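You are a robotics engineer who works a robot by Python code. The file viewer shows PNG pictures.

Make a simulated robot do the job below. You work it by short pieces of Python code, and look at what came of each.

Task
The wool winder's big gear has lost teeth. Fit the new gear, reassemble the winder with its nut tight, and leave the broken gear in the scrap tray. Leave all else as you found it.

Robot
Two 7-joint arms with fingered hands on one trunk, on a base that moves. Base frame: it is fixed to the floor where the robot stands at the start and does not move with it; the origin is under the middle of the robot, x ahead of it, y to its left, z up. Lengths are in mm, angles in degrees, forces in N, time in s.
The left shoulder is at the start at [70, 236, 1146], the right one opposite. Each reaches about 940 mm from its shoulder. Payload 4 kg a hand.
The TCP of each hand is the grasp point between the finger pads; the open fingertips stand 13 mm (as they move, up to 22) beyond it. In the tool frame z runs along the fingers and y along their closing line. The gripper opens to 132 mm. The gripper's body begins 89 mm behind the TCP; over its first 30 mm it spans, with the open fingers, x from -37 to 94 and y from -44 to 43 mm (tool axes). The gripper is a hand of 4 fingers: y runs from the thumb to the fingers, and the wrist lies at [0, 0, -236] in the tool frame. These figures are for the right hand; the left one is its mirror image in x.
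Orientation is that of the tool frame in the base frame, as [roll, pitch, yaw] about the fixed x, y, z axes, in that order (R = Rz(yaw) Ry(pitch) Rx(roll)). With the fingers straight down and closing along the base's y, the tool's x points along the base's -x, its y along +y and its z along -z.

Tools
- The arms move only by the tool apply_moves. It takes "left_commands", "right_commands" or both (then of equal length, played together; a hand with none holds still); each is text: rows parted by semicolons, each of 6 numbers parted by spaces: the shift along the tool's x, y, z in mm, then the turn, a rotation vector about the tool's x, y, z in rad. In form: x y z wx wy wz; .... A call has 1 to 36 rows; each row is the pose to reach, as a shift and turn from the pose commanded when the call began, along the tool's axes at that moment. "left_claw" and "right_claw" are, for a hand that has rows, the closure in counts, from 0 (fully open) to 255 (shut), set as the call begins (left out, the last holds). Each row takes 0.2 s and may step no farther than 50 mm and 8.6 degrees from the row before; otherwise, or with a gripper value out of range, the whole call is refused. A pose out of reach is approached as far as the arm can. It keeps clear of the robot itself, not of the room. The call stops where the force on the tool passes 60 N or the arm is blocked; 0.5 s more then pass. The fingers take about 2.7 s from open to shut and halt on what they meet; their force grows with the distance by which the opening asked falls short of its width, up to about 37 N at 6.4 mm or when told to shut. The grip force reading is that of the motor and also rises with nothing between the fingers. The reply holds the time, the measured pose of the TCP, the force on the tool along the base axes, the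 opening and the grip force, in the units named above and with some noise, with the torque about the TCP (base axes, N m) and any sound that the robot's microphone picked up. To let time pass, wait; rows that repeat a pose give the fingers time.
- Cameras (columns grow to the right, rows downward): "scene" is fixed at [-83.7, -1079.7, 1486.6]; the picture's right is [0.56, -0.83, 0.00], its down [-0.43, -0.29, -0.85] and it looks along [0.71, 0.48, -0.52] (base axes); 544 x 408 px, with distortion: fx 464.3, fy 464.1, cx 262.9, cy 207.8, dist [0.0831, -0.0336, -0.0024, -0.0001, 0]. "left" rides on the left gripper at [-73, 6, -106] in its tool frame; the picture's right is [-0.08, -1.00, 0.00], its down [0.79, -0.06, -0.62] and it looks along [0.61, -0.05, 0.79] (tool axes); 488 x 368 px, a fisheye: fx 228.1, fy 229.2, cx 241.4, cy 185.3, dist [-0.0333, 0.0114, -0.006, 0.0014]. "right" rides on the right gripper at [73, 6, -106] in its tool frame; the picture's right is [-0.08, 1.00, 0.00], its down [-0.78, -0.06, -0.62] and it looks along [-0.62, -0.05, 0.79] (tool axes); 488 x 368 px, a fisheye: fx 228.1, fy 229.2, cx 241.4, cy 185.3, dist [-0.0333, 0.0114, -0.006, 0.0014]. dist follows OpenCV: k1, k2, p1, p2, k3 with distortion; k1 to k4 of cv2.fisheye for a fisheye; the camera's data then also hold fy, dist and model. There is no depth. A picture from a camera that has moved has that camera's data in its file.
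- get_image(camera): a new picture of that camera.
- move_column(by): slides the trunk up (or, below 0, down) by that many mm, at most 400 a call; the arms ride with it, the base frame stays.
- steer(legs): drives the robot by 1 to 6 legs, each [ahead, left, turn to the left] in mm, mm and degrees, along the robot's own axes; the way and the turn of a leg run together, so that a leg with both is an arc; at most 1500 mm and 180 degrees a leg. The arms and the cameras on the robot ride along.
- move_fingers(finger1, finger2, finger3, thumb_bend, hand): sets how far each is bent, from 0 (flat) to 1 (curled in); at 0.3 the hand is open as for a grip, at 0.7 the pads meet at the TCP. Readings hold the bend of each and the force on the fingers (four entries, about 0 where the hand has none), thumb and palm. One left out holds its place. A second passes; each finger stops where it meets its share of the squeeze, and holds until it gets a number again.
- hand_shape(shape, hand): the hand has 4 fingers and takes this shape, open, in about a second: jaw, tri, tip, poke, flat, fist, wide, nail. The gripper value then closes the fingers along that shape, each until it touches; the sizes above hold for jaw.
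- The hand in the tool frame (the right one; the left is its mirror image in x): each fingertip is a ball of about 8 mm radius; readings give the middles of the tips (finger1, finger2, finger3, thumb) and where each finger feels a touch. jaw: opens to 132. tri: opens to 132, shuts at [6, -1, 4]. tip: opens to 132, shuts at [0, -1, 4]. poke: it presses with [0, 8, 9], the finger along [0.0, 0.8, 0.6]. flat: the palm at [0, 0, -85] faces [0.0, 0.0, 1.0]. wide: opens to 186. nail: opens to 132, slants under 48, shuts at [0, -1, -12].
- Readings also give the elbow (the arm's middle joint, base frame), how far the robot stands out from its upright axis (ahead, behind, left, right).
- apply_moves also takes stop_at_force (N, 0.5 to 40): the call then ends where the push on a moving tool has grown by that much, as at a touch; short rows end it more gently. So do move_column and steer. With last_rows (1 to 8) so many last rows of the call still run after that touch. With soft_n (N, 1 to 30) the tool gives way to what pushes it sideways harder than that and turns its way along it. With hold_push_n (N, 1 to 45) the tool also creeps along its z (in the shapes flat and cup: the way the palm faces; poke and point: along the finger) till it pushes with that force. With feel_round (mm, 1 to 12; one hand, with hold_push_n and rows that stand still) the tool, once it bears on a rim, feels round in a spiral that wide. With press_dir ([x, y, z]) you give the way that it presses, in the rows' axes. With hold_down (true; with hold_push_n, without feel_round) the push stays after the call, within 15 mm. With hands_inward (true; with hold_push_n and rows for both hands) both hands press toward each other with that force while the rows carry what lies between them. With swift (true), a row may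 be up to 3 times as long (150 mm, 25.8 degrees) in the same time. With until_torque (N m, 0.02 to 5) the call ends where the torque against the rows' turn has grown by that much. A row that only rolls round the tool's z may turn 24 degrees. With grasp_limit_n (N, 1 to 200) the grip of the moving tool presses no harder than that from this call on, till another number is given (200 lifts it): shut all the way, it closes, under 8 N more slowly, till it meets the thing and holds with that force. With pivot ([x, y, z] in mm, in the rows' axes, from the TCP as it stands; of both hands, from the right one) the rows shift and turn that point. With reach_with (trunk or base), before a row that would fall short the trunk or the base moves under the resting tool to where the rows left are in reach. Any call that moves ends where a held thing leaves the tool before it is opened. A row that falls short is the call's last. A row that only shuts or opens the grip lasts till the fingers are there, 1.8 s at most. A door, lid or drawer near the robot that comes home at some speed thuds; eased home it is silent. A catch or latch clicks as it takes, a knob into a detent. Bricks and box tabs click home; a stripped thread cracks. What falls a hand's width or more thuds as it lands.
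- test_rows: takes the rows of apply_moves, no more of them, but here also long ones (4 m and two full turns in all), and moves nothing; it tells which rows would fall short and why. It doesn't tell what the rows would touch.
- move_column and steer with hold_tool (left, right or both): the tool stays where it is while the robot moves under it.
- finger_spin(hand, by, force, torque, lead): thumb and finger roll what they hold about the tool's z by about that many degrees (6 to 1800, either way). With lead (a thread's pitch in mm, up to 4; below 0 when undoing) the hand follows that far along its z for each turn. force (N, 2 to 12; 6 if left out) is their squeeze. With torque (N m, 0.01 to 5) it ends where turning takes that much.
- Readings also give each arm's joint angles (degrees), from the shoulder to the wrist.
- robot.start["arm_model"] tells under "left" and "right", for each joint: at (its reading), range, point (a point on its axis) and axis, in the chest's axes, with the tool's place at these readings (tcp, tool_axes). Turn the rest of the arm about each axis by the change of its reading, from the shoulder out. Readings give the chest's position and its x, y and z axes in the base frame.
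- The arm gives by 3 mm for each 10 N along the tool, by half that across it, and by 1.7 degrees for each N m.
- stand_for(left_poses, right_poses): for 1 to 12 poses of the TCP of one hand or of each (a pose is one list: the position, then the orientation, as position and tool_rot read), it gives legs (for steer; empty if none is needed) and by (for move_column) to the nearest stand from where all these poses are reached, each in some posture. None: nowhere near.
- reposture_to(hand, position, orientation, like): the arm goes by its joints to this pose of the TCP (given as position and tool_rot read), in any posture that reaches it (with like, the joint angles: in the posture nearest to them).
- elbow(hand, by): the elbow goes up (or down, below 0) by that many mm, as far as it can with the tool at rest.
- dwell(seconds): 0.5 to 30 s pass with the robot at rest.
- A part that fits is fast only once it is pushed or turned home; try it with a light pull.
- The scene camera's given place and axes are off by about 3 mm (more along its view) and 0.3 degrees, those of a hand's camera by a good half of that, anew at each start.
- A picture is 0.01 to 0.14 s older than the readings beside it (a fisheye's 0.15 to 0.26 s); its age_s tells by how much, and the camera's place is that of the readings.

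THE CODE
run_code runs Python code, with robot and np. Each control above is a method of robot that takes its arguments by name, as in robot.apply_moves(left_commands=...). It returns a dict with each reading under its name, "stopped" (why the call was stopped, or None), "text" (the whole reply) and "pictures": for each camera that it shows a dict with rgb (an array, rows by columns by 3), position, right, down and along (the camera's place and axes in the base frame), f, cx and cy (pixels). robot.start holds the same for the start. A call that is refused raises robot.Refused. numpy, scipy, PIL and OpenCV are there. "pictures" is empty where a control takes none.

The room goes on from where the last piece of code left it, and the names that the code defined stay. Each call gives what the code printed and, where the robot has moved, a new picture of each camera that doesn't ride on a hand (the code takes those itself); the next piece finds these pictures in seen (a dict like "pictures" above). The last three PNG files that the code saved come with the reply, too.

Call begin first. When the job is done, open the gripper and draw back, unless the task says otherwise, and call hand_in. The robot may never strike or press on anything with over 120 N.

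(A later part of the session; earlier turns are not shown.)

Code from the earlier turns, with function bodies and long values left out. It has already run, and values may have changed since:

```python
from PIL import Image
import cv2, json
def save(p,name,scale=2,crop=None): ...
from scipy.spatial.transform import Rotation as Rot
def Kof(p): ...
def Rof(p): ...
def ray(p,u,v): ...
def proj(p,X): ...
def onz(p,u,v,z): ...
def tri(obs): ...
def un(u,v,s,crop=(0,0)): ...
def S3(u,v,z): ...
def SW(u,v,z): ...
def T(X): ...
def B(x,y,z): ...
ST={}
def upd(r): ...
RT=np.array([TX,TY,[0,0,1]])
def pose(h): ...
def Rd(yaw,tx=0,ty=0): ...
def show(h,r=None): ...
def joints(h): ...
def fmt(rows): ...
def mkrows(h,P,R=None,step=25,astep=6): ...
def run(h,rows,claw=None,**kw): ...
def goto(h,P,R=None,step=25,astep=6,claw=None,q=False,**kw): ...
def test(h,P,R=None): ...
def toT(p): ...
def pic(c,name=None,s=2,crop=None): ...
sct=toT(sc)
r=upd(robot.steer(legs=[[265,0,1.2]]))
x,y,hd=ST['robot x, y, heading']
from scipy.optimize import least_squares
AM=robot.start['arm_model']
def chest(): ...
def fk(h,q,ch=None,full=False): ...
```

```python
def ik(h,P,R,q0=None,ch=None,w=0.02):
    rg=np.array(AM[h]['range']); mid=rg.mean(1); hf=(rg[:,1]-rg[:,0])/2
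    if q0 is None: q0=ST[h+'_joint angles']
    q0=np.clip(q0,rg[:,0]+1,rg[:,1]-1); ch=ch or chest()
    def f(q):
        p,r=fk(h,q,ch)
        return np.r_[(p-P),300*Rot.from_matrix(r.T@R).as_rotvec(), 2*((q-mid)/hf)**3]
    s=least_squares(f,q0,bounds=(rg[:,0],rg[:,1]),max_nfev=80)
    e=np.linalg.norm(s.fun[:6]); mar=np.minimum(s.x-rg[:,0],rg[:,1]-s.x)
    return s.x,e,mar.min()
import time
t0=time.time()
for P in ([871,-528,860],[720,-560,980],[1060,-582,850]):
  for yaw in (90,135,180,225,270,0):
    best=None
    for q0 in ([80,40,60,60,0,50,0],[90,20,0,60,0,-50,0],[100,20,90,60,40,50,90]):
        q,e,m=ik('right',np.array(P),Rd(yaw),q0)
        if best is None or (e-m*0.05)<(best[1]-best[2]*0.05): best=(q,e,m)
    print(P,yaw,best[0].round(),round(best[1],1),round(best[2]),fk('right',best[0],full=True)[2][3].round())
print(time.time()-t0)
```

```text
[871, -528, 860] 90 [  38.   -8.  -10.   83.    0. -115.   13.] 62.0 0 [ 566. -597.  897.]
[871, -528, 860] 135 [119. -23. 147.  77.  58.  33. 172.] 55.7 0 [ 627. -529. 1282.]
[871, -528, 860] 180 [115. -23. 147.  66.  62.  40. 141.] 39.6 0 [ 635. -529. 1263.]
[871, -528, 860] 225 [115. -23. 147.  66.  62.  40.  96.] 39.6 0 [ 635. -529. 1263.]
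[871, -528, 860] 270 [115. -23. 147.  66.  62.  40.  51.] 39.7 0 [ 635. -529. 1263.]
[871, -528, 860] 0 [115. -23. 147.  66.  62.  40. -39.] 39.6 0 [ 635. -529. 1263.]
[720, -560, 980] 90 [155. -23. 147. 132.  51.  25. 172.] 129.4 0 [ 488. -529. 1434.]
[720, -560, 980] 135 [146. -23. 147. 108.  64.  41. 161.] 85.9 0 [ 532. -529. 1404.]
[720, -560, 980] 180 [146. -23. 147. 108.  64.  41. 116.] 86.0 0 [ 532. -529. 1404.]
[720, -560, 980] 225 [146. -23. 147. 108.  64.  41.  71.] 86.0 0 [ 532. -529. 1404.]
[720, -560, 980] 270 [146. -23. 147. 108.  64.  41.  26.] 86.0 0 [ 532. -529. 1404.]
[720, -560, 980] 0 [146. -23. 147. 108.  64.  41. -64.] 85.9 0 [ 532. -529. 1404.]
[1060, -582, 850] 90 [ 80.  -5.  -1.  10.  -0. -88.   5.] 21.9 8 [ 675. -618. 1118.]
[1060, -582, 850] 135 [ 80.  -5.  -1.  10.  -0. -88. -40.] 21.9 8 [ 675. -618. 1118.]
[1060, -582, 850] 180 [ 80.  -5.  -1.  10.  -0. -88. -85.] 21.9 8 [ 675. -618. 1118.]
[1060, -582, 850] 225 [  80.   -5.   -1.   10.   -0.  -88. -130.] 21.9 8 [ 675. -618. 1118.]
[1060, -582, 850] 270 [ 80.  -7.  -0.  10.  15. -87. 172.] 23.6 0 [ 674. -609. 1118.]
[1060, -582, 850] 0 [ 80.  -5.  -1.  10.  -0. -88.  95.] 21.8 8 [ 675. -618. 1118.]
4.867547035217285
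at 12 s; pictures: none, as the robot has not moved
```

```python
rng=np.random.default_rng(0)
def iks(h,P,R,dz=0,n=14,dxy=(0,0)):
    c,C=chest(); ch=(c+[dxy[0],dxy[1],dz],C); rg=np.array(AM[h]['range']); out=[]
    for i in range(n):
        q0=rg[:,0]+(rg[:,1]-rg[:,0])*rng.uniform(.1,.9,7)
        q,e,m=ik(h,np.array(P,float),R,q0,ch)
        if e<2 and not any(np.abs(q-o[0]).max()<15 for o in out): out.append((q,e,m,fk(h,q,ch,True)[2][3]))
    return sorted(out,key=lambda o:-o[2])
for dz in (0,100,200):
  for P in ([871,-528,860],[720,-560,980]):
    for o in iks('right',P,Rd(180),dz): print(dz,P,o[0].round(),round(o[2]),o[3].round())
```

```text
0 [871, -528, 860] [ 111.   14. -125.   78.  -65.   26.   64.] 19 [ 656. -706. 1257.]
0 [720, -560, 980] [ 135.   30. -121.  117.  -67.   32.   82.] 17 [ 562. -799. 1360.]
0 [720, -560, 980] [-53. 147.  69. 115. -77.  28.  80.] 0 [ 581. -813. 1326.]
100 [871, -528, 860] [  98.   14. -120.   72.  -65.   15.   60.] 19 [ 672. -706. 1278.]
100 [871, -528, 860] [  33.   -5.  -15.   81.   11. -115.  -85.] 0 [ 544. -614.  976.]
100 [720, -560, 980] [ 121.   31. -121.  118.  -65.   17.   84.] 19 [ 606. -803. 1395.]
100 [720, -560, 980] [-64. 147.  66. 117. -72.  15.  82.] 0 [ 612. -814. 1369.]
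200 [871, -528, 860] [  82.   12. -113.   59.  -65.    6.   51.] 19 [ 671. -691. 1290.]
200 [720, -560, 980] [ 105.   31. -120.  113.  -64.    3.   80.] 20 [ 636. -802. 1414.]
at 12 s; pictures: none, as the robot has not moved
```

```python
def repost(h,P,R,like=None):
    e=Rot.from_matrix(RT.T@R).as_euler('xyz',degrees=True)
    kw={} if like is None else dict(like=[float(x) for x in like])
    r=upd(robot.reposture_to(hand=h,position=[float(x) for x in B(*P)],orientation=[float(x) for x in e],**kw)); show(h); joints(h); return r
upd(robot.move_column(by=100)); show('right')
o=iks('right',[700,-680,1100],Rd(180)); print(o)
try:
    r=repost('right',[700,-680,1100],Rd(180),[130,40,-121,117,-67,32,82]); print(r['text'])
except robot.Refused as e: print('refused',e)
```

```text
right T [ 503.03 -847.72 1095.2 ] rpy [-180.    -0.1 -179.8] F [ 0.76 -0.04 -1.  ] tq [ 0.03  0.   -0.05] w 132.1 gf 0.1 | stop: None
[(array([-26.75, 138.4 ,  38.42, 122.68, -64.87,  34.83,  68.25]), np.float64(0.019509971948926567), np.float64(8.60415946556165), array([ 477.4 , -864.27, 1480.55])), (array([ 145.17,   47.  , -129.58,  121.68,  -75.56,   31.93,   66.21]), np.float64(0.017100749341853076), np.float64(8.435758650418691), array([ 494.47, -885.84, 1445.68]))]
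refused it found no way there; nothing moved
at 14 s; pictures: scene
```

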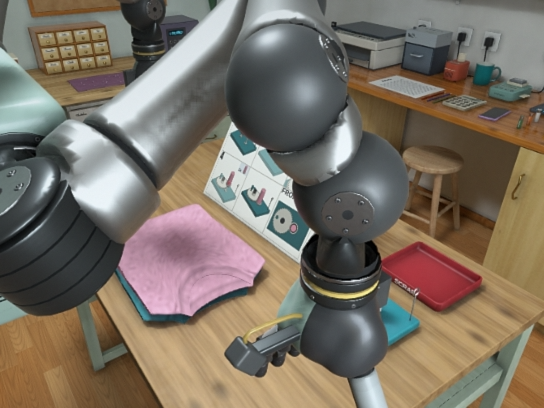

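```python
W=[ST['right_joint angles'],[110,5,90,90,70,30,44],[95,15,80,25,50,10,44],[95,15,-10,20,0,0,50],[95,15,-100,25,-50,10,60],[110,22,-122,80,-65,22,64]]
for a,b in zip(W[:-1],W[1:]):
    for s in (0,.25,.5,.75,1):
        q=np.array(a)*(1-s)+np.array(b)*s; P,R,pts=fk('right',q,full=True); print(q.round(),P.round(),R[:,2],pts[3].round())
    print()
```

```text
[115. -15.  70. 144.  84.  35.  44.] [ 501. -846. 1097.] [ 0. -0. -1.] [ 637. -587. 1405.]
[114. -10.  75. 131.  80.  34.  44.] [ 512. -912. 1104.] [-0.12 -0.06 -0.99] [ 646. -618. 1397.]
[113.  -5.  80. 117.  77.  33.  44.] [ 539. -975. 1102.] [-0.2  -0.12 -0.97] [ 651. -649. 1387.]
[111.   0.  85. 104.  73.  31.  44.] [  581. -1031.  1092.] [-0.23 -0.19 -0.95] [ 654. -679. 1377.]
[110.   5.  90.  90.  70.  30.  44.] [  635. -1078.  1075.] [-0.21 -0.25 -0.94] [ 655. -709. 1365.]

[110   5  90  90  70  30  44] [  635. -1078.  1075.] [-0.21 -0.25 -0.94] [ 655. -709. 1365.]
[106.   8.  88.  74.  65.  25.  44.] [  722. -1145.  1106.] [-0.12 -0.48 -0.87] [ 658. -724. 1344.]
[102.  10.  85.  58.  60.  20.  44.] [  823. -1176.  1129.] [ 0.02 -0.63 -0.77] [ 660. -739. 1323.]
[99. 12. 82. 41. 55. 15. 44.] [  930. -1168.  1135.] [ 0.21 -0.7  -0.69] [ 660. -754. 1303.]
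[95 15 80 25 50 10 44] [ 1027. -1120.  1116.] [ 0.4  -0.66 -0.64] [ 658. -768. 1282.]

[95 15 80 25 50 10 44] [ 1027. -1120.  1116.] [ 0.4  -0.66 -0.64] [ 658. -768. 1282.]
[95. 15. 58. 24. 38.  8. 46.] [ 1057. -1159.  1282.] [ 0.49 -0.84 -0.23] [ 658. -763. 1293.]
[95. 15. 35. 22. 25.  5. 47.] [ 1100. -1109.  1435.] [ 0.61 -0.77  0.16] [ 660. -755. 1302.]
[95. 15. 12. 21. 12.  2. 48.] [1154. -990. 1526.] [ 0.76 -0.51  0.41] [ 662. -744. 1308.]
[ 95  15 -10  20   0   0  50] [1207. -848. 1528.] [ 0.89 -0.18  0.42] [ 665. -733. 1308.]

[ 95  15 -10  20   0   0  50] [1207. -848. 1528.] [ 0.89 -0.18  0.42] [ 665. -733. 1308.]
[ 95.  15. -32.  21. -12.   2.  52.] [1233. -707. 1480.] [0.94 0.15 0.3 ] [ 668. -722. 1304.]
[ 95.  15. -55.  22. -25.   5.  55.] [1239. -610. 1355.] [ 0.93  0.37 -0.02] [ 671. -713. 1296.]
[ 95.  15. -78.  24. -38.   8.  58.] [1215. -591. 1191.] [ 0.83  0.37 -0.42] [ 674. -708. 1285.]
[  95   15 -100   25  -50   10   60] [1156. -657. 1042.] [ 0.63  0.15 -0.77] [ 675. -708. 1272.]

[  95   15 -100   25  -50   10   60] [1156. -657. 1042.] [ 0.63  0.15 -0.77] [ 675. -708. 1272.]
[  99.   17. -106.   39.  -54.   13.   61.] [1113. -599. 1034.] [ 0.52  0.21 -0.83] [ 671. -719. 1292.]
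[ 102.   18. -111.   52.  -58.   16.   62.] [1051. -564. 1012.] [ 0.37  0.21 -0.9 ] [ 665. -730. 1310.]
[ 106.   20. -116.   66.  -61.   19.   63.] [ 973. -555.  984.] [ 0.21  0.15 -0.97] [ 658. -742. 1328.]
[ 110   22 -122   80  -65   22   64] [ 886. -569.  957.] [ 0.04  0.05 -1.  ] [ 650. -753. 1346.]
at 14 s; pictures: none, as the robot has not moved
```

```python
W=[[110,5,90,90,70,30,44],[95,15,80,25,50,10,44],[95,15,35,22,25,5,47],[95,15,-10,20,0,0,50],[97,15,-60,24,-28,6,55],[103,15,-100,30,-50,12,60],[125,30,-122,95,-68,26,66]]
for q in W:
    P,R=fk('right',q); print('->',P.round())
    try: repost('right',P,R,q)
    except robot.Refused as e: print('refused',e); break
    if ST['stopped']: break
```

```text
-> [  635. -1078.  1075.]
right T [  635.1  -1078.16  1075.7 ] rpy [-174.3  -18.4 -147.8] F [ 0.73  0.06 -0.1 ] tq [-0.01 -0.01  0.02] w 132.1 gf 0.0 | stop: None
right [111.4, 4.3, 90.7, 91.4, 68.6, 30.8, 42.7] elbow [ 651.78 -708.73 1369.8 ]
-> [ 1028. -1121.  1114.]
right T [ 1027.72 -1120.87  1114.7 ] rpy [-150.8  -43.3  -98. ] F [ 0.42 -0.27 -0.4 ] tq [ 0.04 -0.02 -0.02] w 132.1 gf 0.1 | stop: None
right [94.9, 13.0, 79.8, 29.0, 50.0, 8.6, 42.4] elbow [ 662.45 -758.97 1281.  ]
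-> [ 1105. -1109.  1430.]
right T [ 1104.27 -1107.73  1431.3 ] rpy [-10.3 -81.  139.1] F [0.36 0.46 0.3 ] tq [0.03 0.   0.  ] w 132.1 gf 0.1 | stop: None
right [94.2, 14.1, 35.2, 24.6, 25.4, 3.7, 46.3] elbow [ 662.07 -752.81 1299.7 ]
-> [1207. -852. 1530.]
right T [1206.1 -852.4 1530.7] rpy [ 59.2 -36.3  97.9] F [-0.05  0.41  0.5 ] tq [ 0.   -0.01  0.  ] w 132.1 gf 0.1 | stop: None
right [93.5, 15.0, -6.7, 24.1, -0.9, -2.8, 47.4] elbow [ 664.26 -736.41 1298.6 ]
-> [1231. -588. 1355.]
right T [1232.14 -588.25 1356.3 ] rpy [ 94.1   8.7 114.7] F [ 0.12 -0.6  -0.2 ] tq [0.01 0.   0.01] w 132.1 gf 0.1 | stop: None
right [95.6, 15.1, -52.3, 25.5, -30.3, 1.9, 49.1] elbow [ 671.7  -717.18 1297.2 ]
-> [1166. -610. 1146.]
right T [1165.7  -610.42 1145.9 ] rpy [139.2  24.6 134.6] F [ 0.07 -0.19  0.  ] tq [ 0.02 -0.02 -0.01] w 132.1 gf 0.0 | stop: None
right [101.7, 16.8, -94.6, 32.5, -51.6, 7.7, 57.4] elbow [ 665.75 -718.13 1315.9 ]
-> [ 844. -589. 1064.]
right T [ 843.08 -588.2  1065.1 ] rpy [175.8   4.8 177.3] F [-0.65  0.61 -0.9 ] tq [0.01 0.01 0.02] w 132.1 gf 0.0 | stop: None
right [123.3, 30.9, -118.3, 95.1, -71.2, 24.6, 65.5] elbow [ 600.1  -805.23 1408.6 ]
at 32 s; pictures: scene
```

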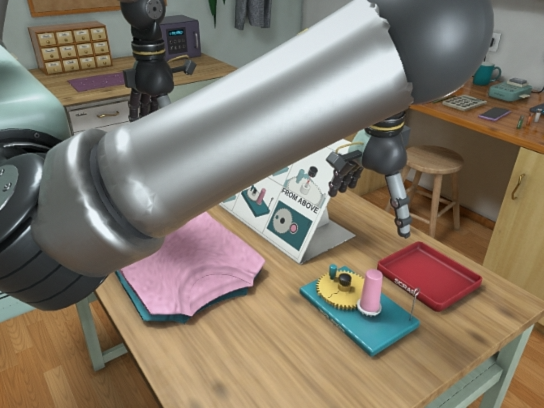

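```python
goto('right',[810,-550,975],Rd(180)); joints('right')
Ra=pic('right','a.png',3)
goto('right',[885,-560,975],Rd(180)); joints('right')
Rb=pic('right','b.png',3)
```

```text
right T [ 812.85 -549.32  973.7 ] rpy [-179.7   -0.1  180. ] F [-0.52 -0.62 -0.2 ] tq [-0.02 -0.03  0.  ] w 132.1 gf 0.0 | stop: None
right [114.3, 23.7, -119.4, 96.6, -68.7, 19.6, 71.2] elbow [ 635.08 -767.71 1369.8 ]
right T [ 883.09 -561.28  977.4 ] rpy [179.8  -0.1 179.9] F [ 0.08 -0.5   0.4 ] tq [-0.03 -0.01  0.  ] w 132.1 gf 0.0 | stop: None
right [112.8, 17.5, -124.0, 78.0, -67.9, 26.6, 59.6] elbow [ 651.14 -729.57 1363.2 ]
at 35 s; pictures: scene, a.png, b.png
```

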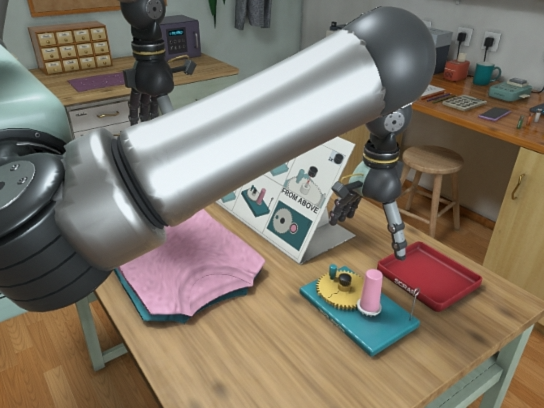

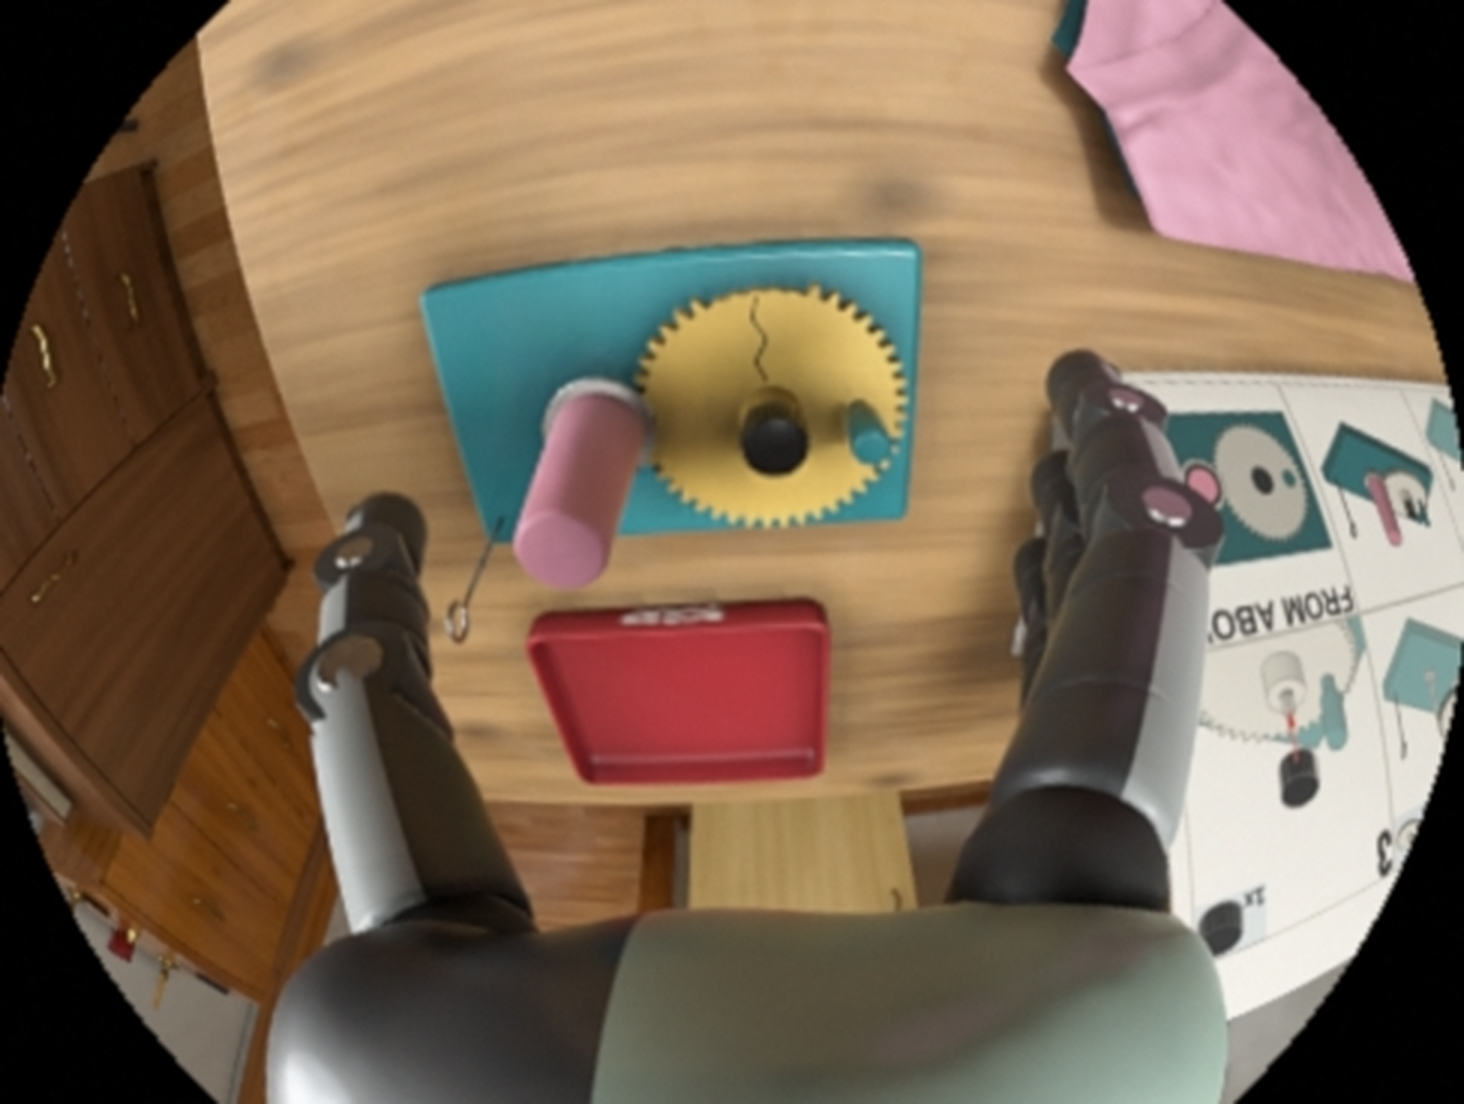

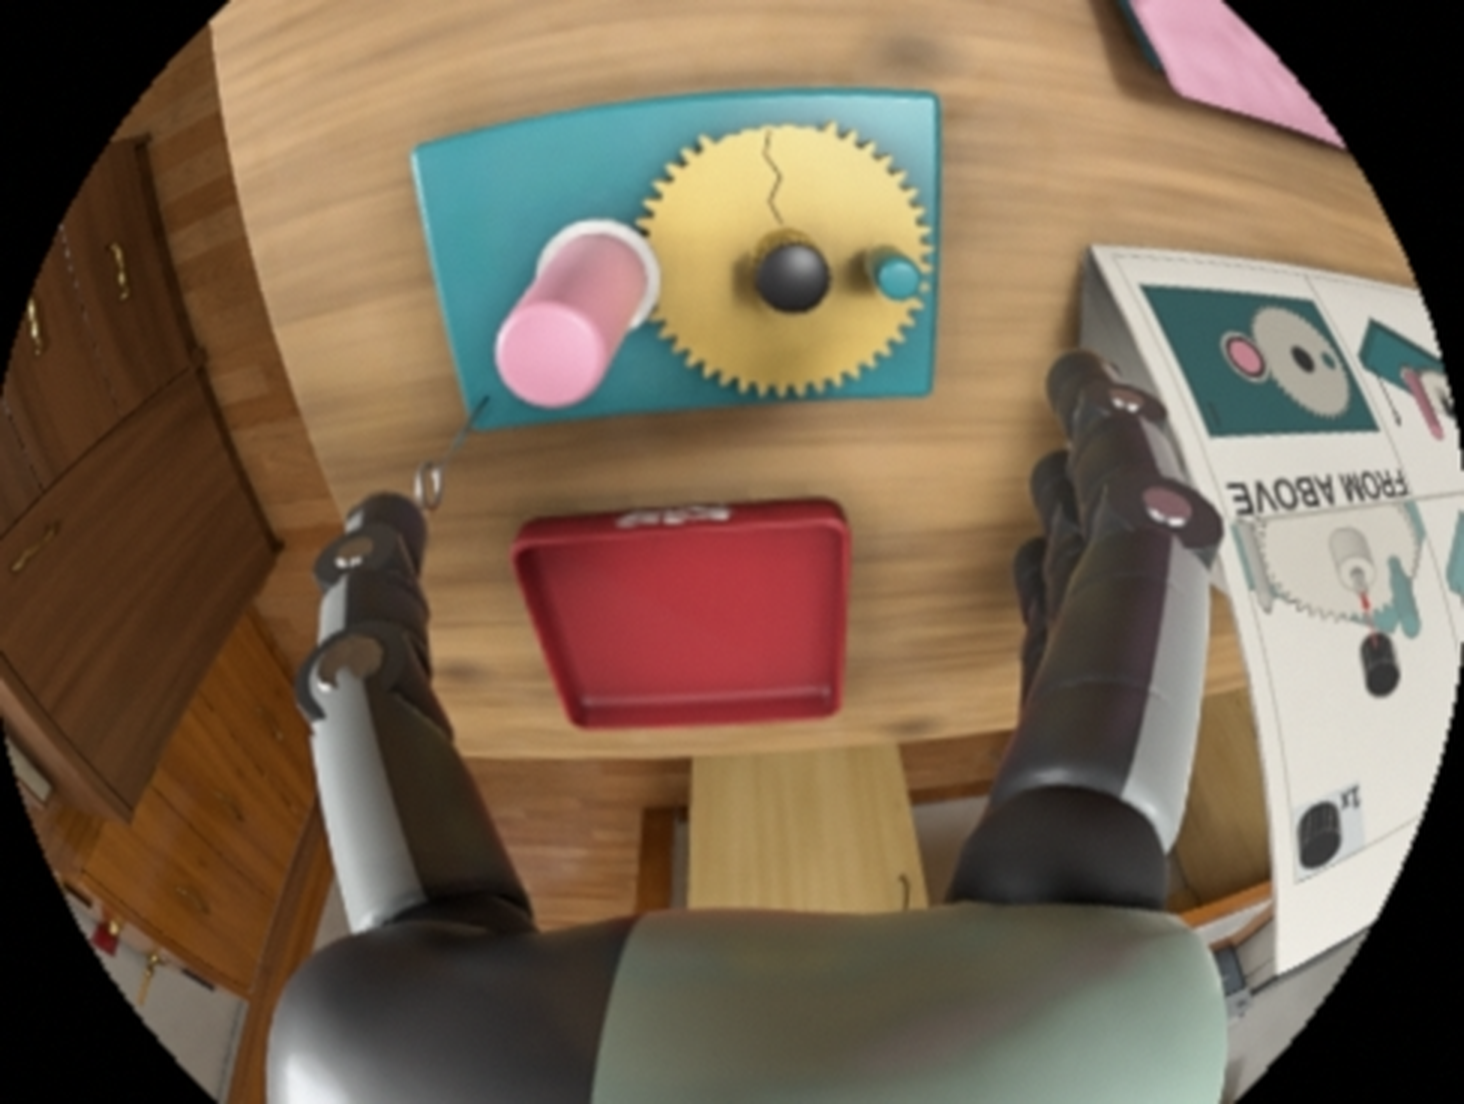

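```python
def U3(p,u,v): return (p,*un(u,v,3))
def W7(u,v): return (sct,*un(u,v,7,(290,230)))
print('spool top',tri([U3(Ra,561,549),U3(Rb,550,354),W7(589,306)]),tri([U3(Ra,561,549),U3(Rb,550,354)]))
print('nut top',tri([U3(Ra,775,445),U3(Rb,794,280),W7(386,330)]),tri([U3(Ra,775,445),U3(Rb,794,280)]))
print('crank top',tri([U3(Ra,872,445),U3(Rb,898,280),W7(302,255)]))
print('base c1',tri([U3(Ra,917,246),U3(Rb,938,94),W7(72,410)]))
print('base c2',tri([U3(Ra,424,297),U3(Rb,414,154),W7(575,855)]))
print('base c3',tri([U3(Ra,490,542),U3(Rb,472,430),W7(908,640)]))
print('base c4',tri([U3(Ra,905,518),U3(Rb,932,396),W7(385,252)]))
print('crack in',tri([U3(Ra,765,379),U3(Rb,782,222),W7(342,428)]))
print('crack out',tri([U3(Ra,756,297),U3(Rb,770,131),W7(267,472)]))
print('guide top',tri([U3(Ra,457,621),U3(Rb,429,486),W7(887,432)]))
print('tray',tri([U3(Ra,822,604),U3(Rb,845,503),W7(615,235)]),tri([U3(Ra,822,775),U3(Rb,837,715),W7(900,80)]),tri([U3(Ra,585,782),U3(Rb,575,726),W7(1345,335)]),tri([U3(Ra,532,625),U3(Rb,518,528),W7(1040,525)]))
print('card top corner',tri([U3(Rb,1277,975),(sct,*un(1066,432,3))]), 'bottom',tri([U3(Rb,1090,246),(sct,*un(900,790,3))]))
def ortho(p,cx,cy,z,half=70,res=0.15,grid=10,name=None,marks=()):
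    n=int(2*half/res); a=(np.arange(n)+.5)*res-half
    # picture: up=+x', left=+y'
    Y,X=np.meshgrid(cy-a,cx-a); uv=proj(p,np.stack([X.ravel(),Y.ravel(),np.full(X.size,z)],1)).astype(np.float32)
    im=cv2.remap(p['rgb'].astype(np.uint8),uv[:,0].reshape(n,n),uv[:,1].reshape(n,n),cv2.INTER_CUBIC)
    im=np.ascontiguousarray(im)
    f=lambda x,y:(int(round((cy+half-y)/res-.5)),int(round((cx+half-x)/res-.5)))
    if grid:
        for gx in np.arange(np.ceil((cx-half)/grid)*grid,cx+half,grid):
            cv2.putText(im,'%d'%gx,(2,f(gx,0)[1]+4),0,.4,(255,0,0),1)
            for gy in np.arange(np.ceil((cy-half)/grid)*grid,cy+half,grid): cv2.drawMarker(im,f(gx,gy),(255,0,0),0,5,1)
        for gy in np.arange(np.ceil((cy-half)/grid)*grid,cy+half,grid): cv2.putText(im,'%d'%gy,(f(0,gy)[0]-18,12),0,.4,(255,0,0),1)
    for (x,y,r) in marks: cv2.circle(im,f(x,y),int(r/res),(0,255,0),1); cv2.drawMarker(im,f(x,y),(0,255,0),0,9,1)
    if name: Image.fromarray(im).save(name)
    return im
_=ortho(Rb,871,-550,826,half=90,res=0.18,name='o.png')
```

```text
spool top (array([ 862.77, -604.1 ,  923.12]), [5.1, 3.4, 2.1]) (array([ 875.33, -612.81,  897.59]), [0.1, 0.1])
nut top (array([ 862.62, -536.35,  868.7 ]), [5.1, 5.0, 2.3]) (array([ 877.52, -535.09,  831.39]), [0.4, 0.4])
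crank top (array([ 861.73, -502.25,  873.87]), [5.1, 5.7, 3.2])
base c1 (array([ 799.42, -474.69,  824.94]), [4.0, 5.0, 3.7])
base c2 (array([ 801.31, -675.82,  820.82]), [3.8, 4.9, 1.9])
base c3 (array([ 927.24, -676.88,  825.09]), [4.5, 3.7, 1.1])
base c4 (array([ 925.28, -476.08,  829.56]), [4.6, 4.7, 2.4])
crack in (array([ 848.19, -537.47,  839.85]), [4.3, 4.8, 2.4])
crack out (array([ 814.75, -539.71,  841.62]), [4.6, 4.3, 1.8])
guide top (array([ 912.73, -665.53,  898.35]), [4.7, 2.6, 2.3])
tray (array([ 977.72, -515.47,  833.38]), [8.9, 1.3, 7.7]) (array([1125.22, -512.44,  833.82]), [5.2, 2.5, 3.9]) (array([1129.85, -672.85,  830.34]), [4.9, 0.7, 4.2]) (array([ 985.87, -670.1 ,  825.82]), [6.4, 0.8, 6.7])
card top corner (array([1027.51, -373.93, 1063.64]), [3.2, 3.2]) bottom (array([ 862.27, -398.49,  815.33]), [3.9, 3.9])
at 35 s; pictures: o.png
```

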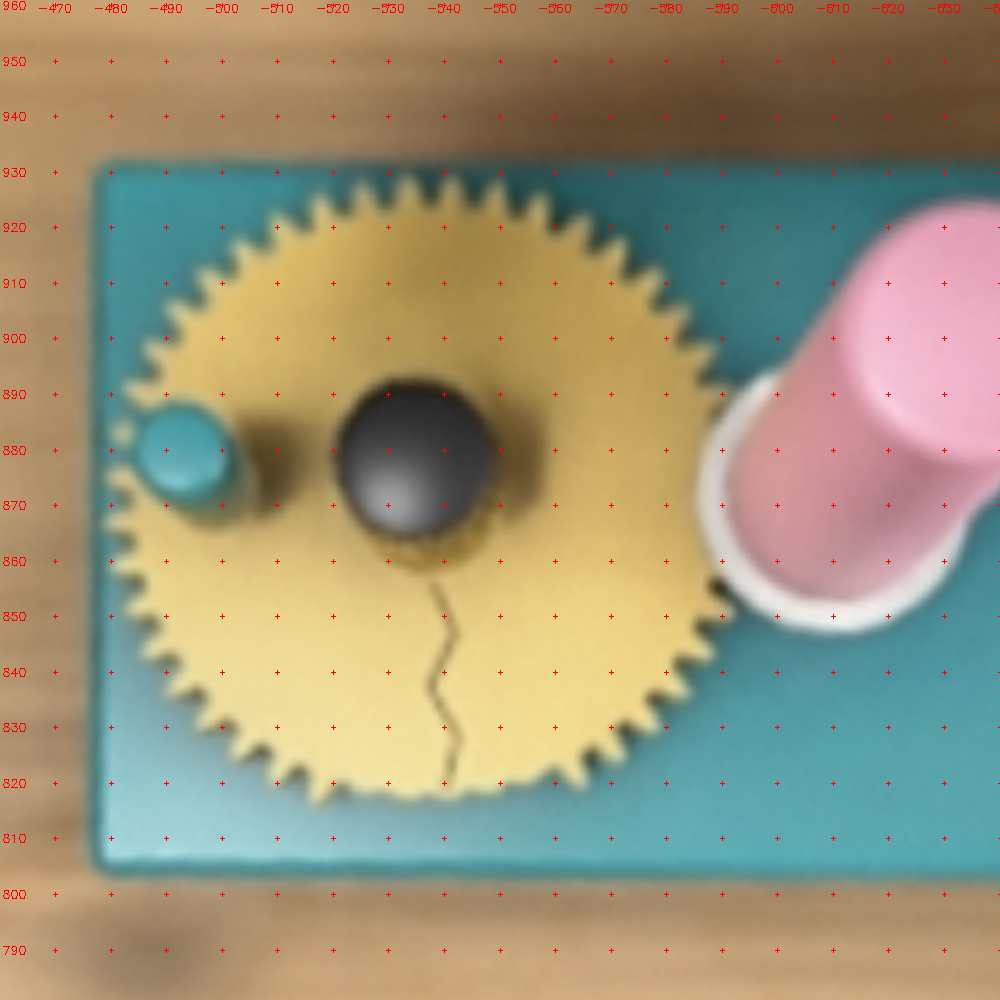

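```python
def dw(s=0.6): return upd(robot.dwell(seconds=s))
def shot(c,name=None,s=3,crop=None):
    dw(0.6); return pic(c,name,s,crop)
Rb2=shot('right'); show('right'); print(Rb['position'],Rb2['position'], np.abs(Rb['rgb'].astype(float)-Rb2['rgb']).mean())
_=ortho(Rb2,871,-550,826,half=90,res=0.18,name='o.png')
goto('right',[810,-550,975],Rd(180)); Ra2=shot('right'); show('right')
_=ortho(Ra2,871,-550,826,half=90,res=0.18,name='o2.png')
```

```text
right T [ 882.57 -561.05  977.5 ] rpy [179.9   0.  179.9] F [ 0.28  0.11 -0.5 ] tq [-0.04  0.03  0.02] w 132.1 gf 0.1 | stop: None
[ 809.04 -555.98 1085.3 ] [ 808.07 -555.38 1084.9 ] 11.85897221727251
right T [ 811.41 -550.61  970.4 ] rpy [ 179.9    0.1 -179.7] F [-0.56 -1.06  0.9 ] tq [-0.02 -0.02 -0.02] w 132.1 gf 0.1 | stop: None
right T [ 811.05 -550.21  970.8 ] rpy [ 179.9    0.1 -179.6] F [ 0.75 -0.57 -0.1 ] tq [-0.    0.01  0.01] w 132.1 gf 0.0 | stop: None
at 37 s; pictures: scene, o.png, o2.png
```

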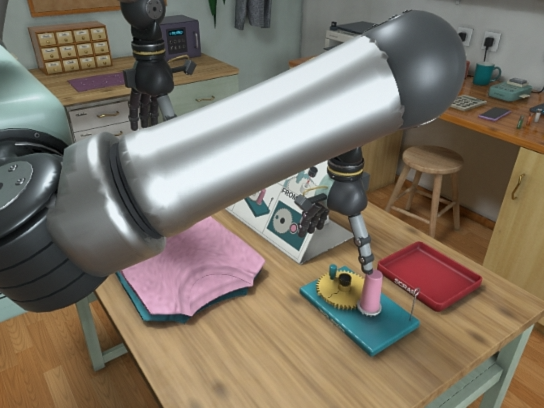

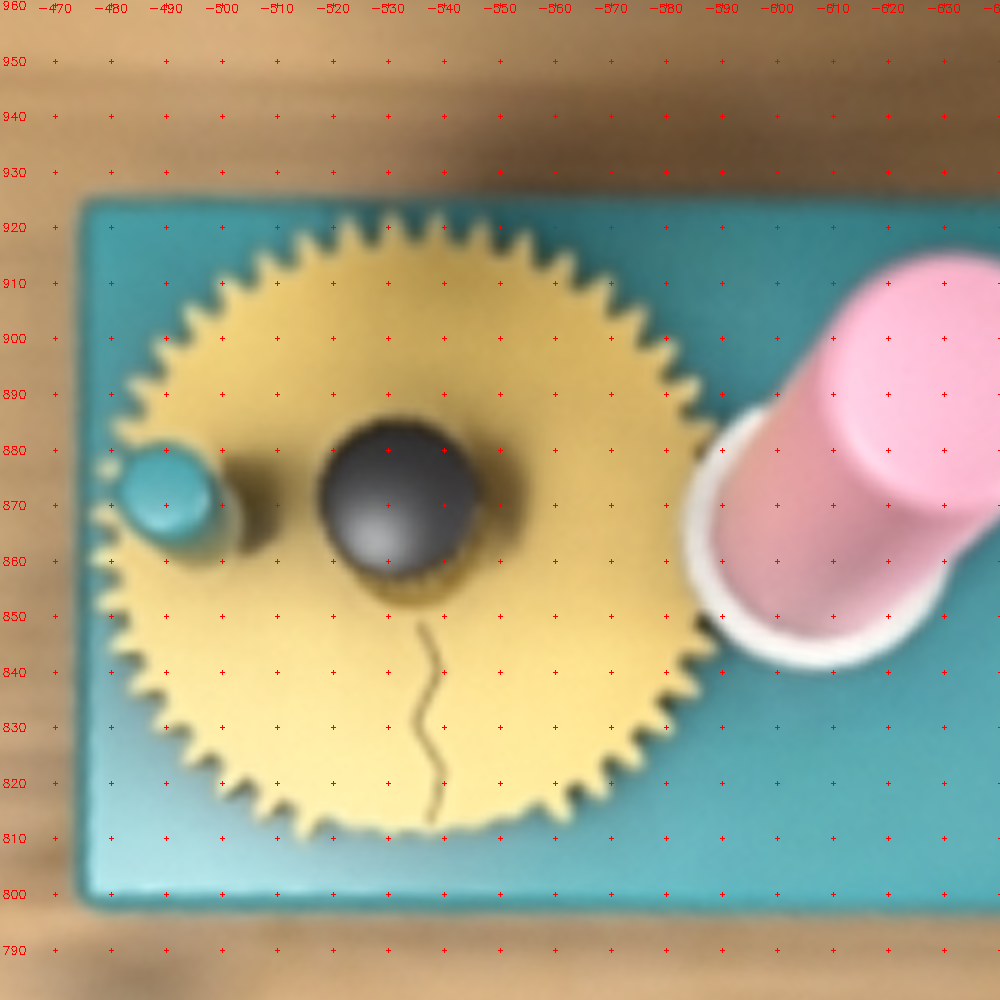

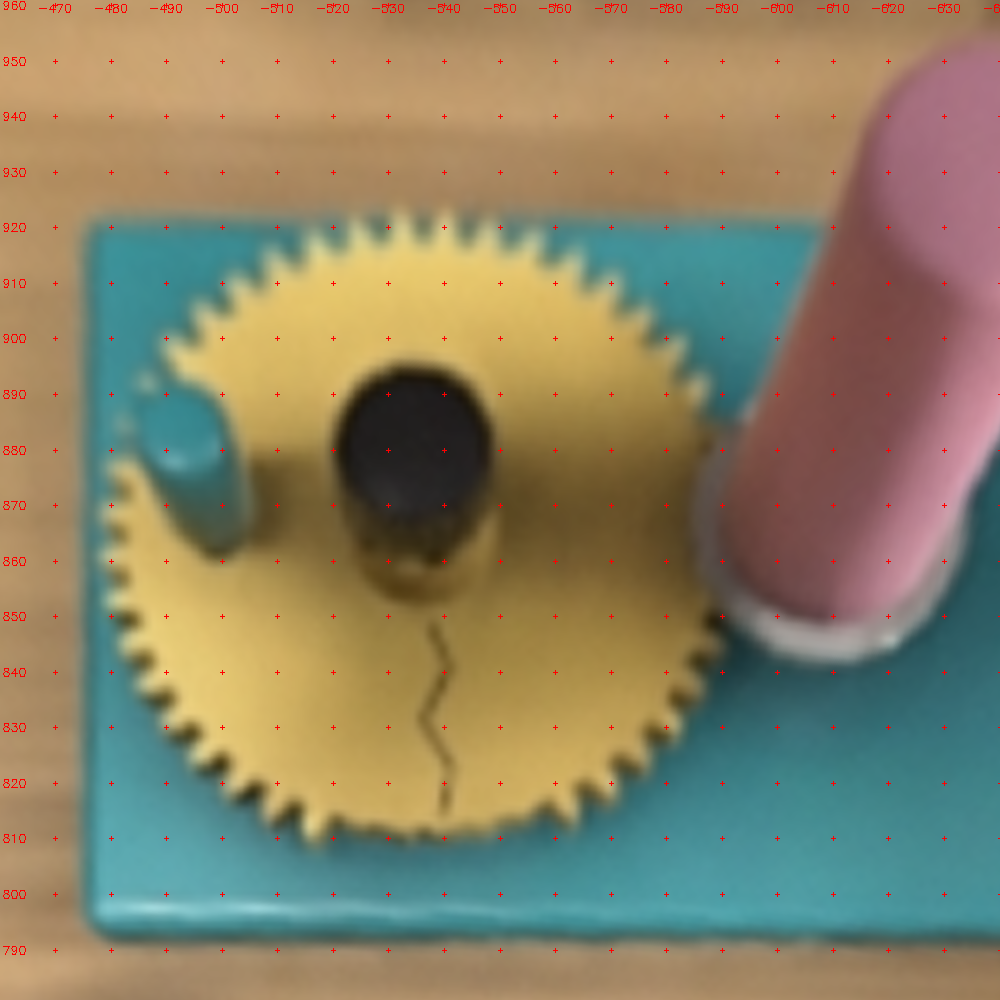

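```python
def fine(h,P,R=None,tol=0.5,n=3,q=False,**kw):
    if R is None: R=pose(h)[1]
    for i in range(n):
        dw(0.5); p,r=pose(h)
        if np.linalg.norm(p-P)<tol and np.degrees(Rot.from_matrix(r.T@R).magnitude())<0.3: break
        goto(h,P,R,q=True,**kw)
    if not q: show(h)
V=[]
for yaw in (180,120,240,300,350):
    goto('right',[864,-575,965],Rd(yaw),astep=8,q=True); 
    if ST['stopped']: print(ST['text']); break
    p=shot('right'); show('right'); joints('right'); p['tool']=pose('right'); V.append(p)
Image.fromarray(np.vstack([np.hstack([V[0]['rgb'],V[1]['rgb'],V[2]['rgb']]),np.hstack([V[3]['rgb'],V[4]['rgb'],V[4]['rgb']])]).astype(np.uint8)).save('all.png')
```

```text
right T [ 864.23 -576.23  967.  ] rpy [180.    0.2 179.9] F [-0.22 -0.83  0.7 ] tq [ 0.03 -0.01  0.02] w 132.1 gf 0.1 | stop: None
right [112.7, 21.8, -123.2, 84.2, -67.5, 23.1, 61.2] elbow [ 644.7  -754.61 1364.3 ]
right T [ 861.91 -575.18  965.8 ] rpy [-179.5   -0.1  119.9] F [-0.63 -0.02 -0.3 ] tq [0.03 0.01 0.  ] w 132.1 gf 0.0 | stop: None
right [108.8, 22.8, -116.9, 82.2, -73.4, 19.9, 118.5] elbow [ 649.76 -760.72 1345.2 ]
right T [ 864.41 -574.14  965.7 ] rpy [-179.7    0.2 -119.9] F [-0.48  1.    0.2 ] tq [0.04 0.   0.01] w 132.1 gf 0.0 | stop: None
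right [114.5, 20.2, -127.1, 84.9, -63.5, 24.9, 3.2] elbow [ 642.88 -746.32 1372.7 ]
right T [ 865.1  -574.84  964.1 ] rpy [179.7   0.1 -60.2] F [ 0.97 -0.6  -0.8 ] tq [ 0.03 -0.01 -0.01] w 132.1 gf 0.1 | stop: None
right [114.2, 20.0, -127.2, 84.1, -63.9, 25.4, -57.0] elbow [ 643.89 -744.45 1369.7 ]
right T [ 863.16 -573.64  965.3 ] rpy [-179.8   -0.1   -9.7] F [-0.13 -0.8   0.6 ] tq [-0.03 -0.01 -0.01] w 132.1 gf 0.0 | stop: None
right [113.7, 21.0, -125.7, 84.9, -64.7, 24.1, -107.6] elbow [ 644.11 -753.33 1372.4 ]
at 51 s; pictures: scene, all.png
```

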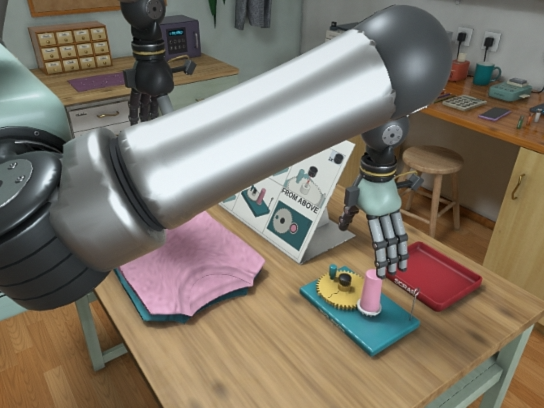

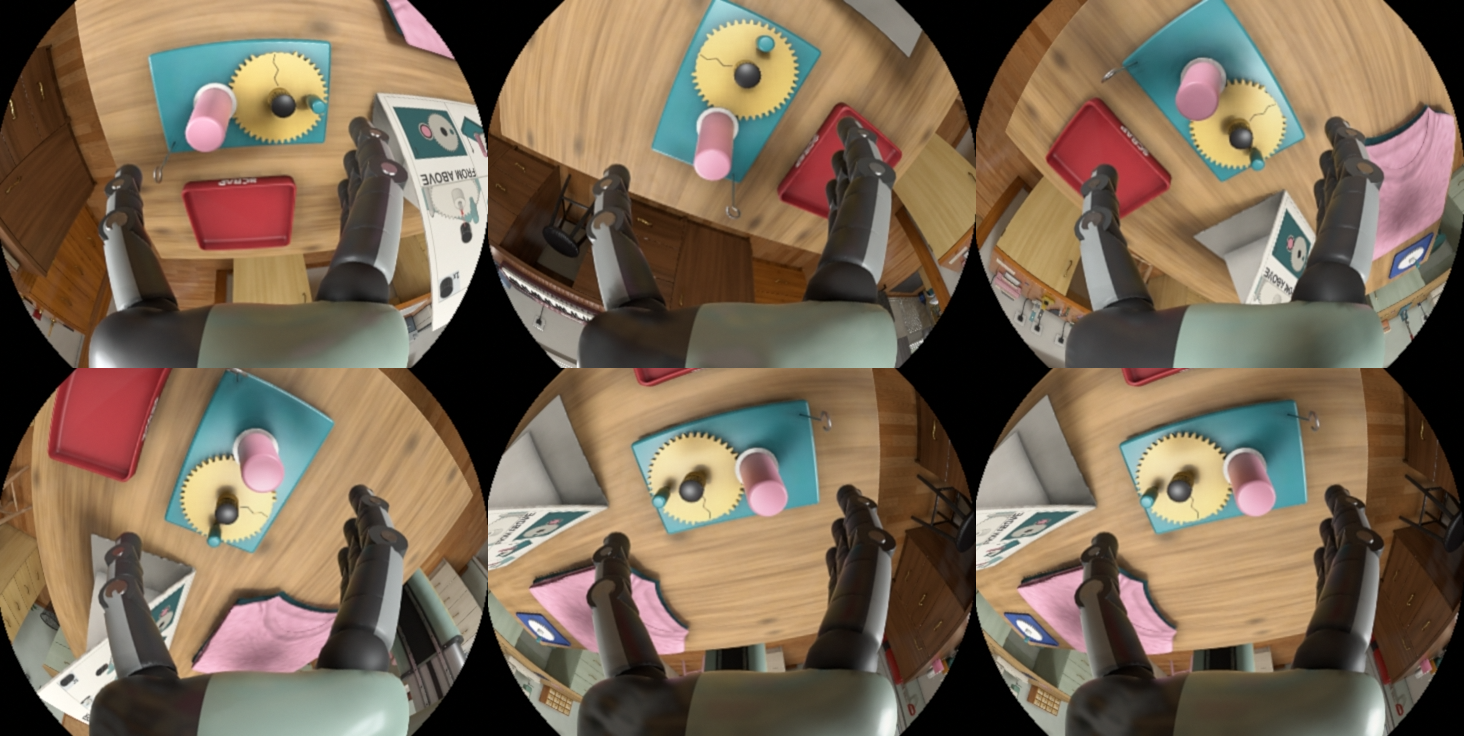

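```python
def mosaic(ims,name,cols=3):
    ims=list(ims)
    while len(ims)%cols: ims.append(np.zeros_like(ims[0]))
    Image.fromarray(np.vstack([np.hstack(ims[i:i+cols]) for i in range(0,len(ims),cols)])).save(name)
mosaic([ortho(p,864,-604,918,half=25,res=0.1) for p in V],'s.png')
mosaic([ortho(p,864,-536,864,half=25,res=0.1) for p in V],'n.png')
mosaic([ortho(p,832,-537,826,half=25,res=0.1) for p in V],'c.png')
```

```text
at 51 s; pictures: s.png, n.png, c.png
```

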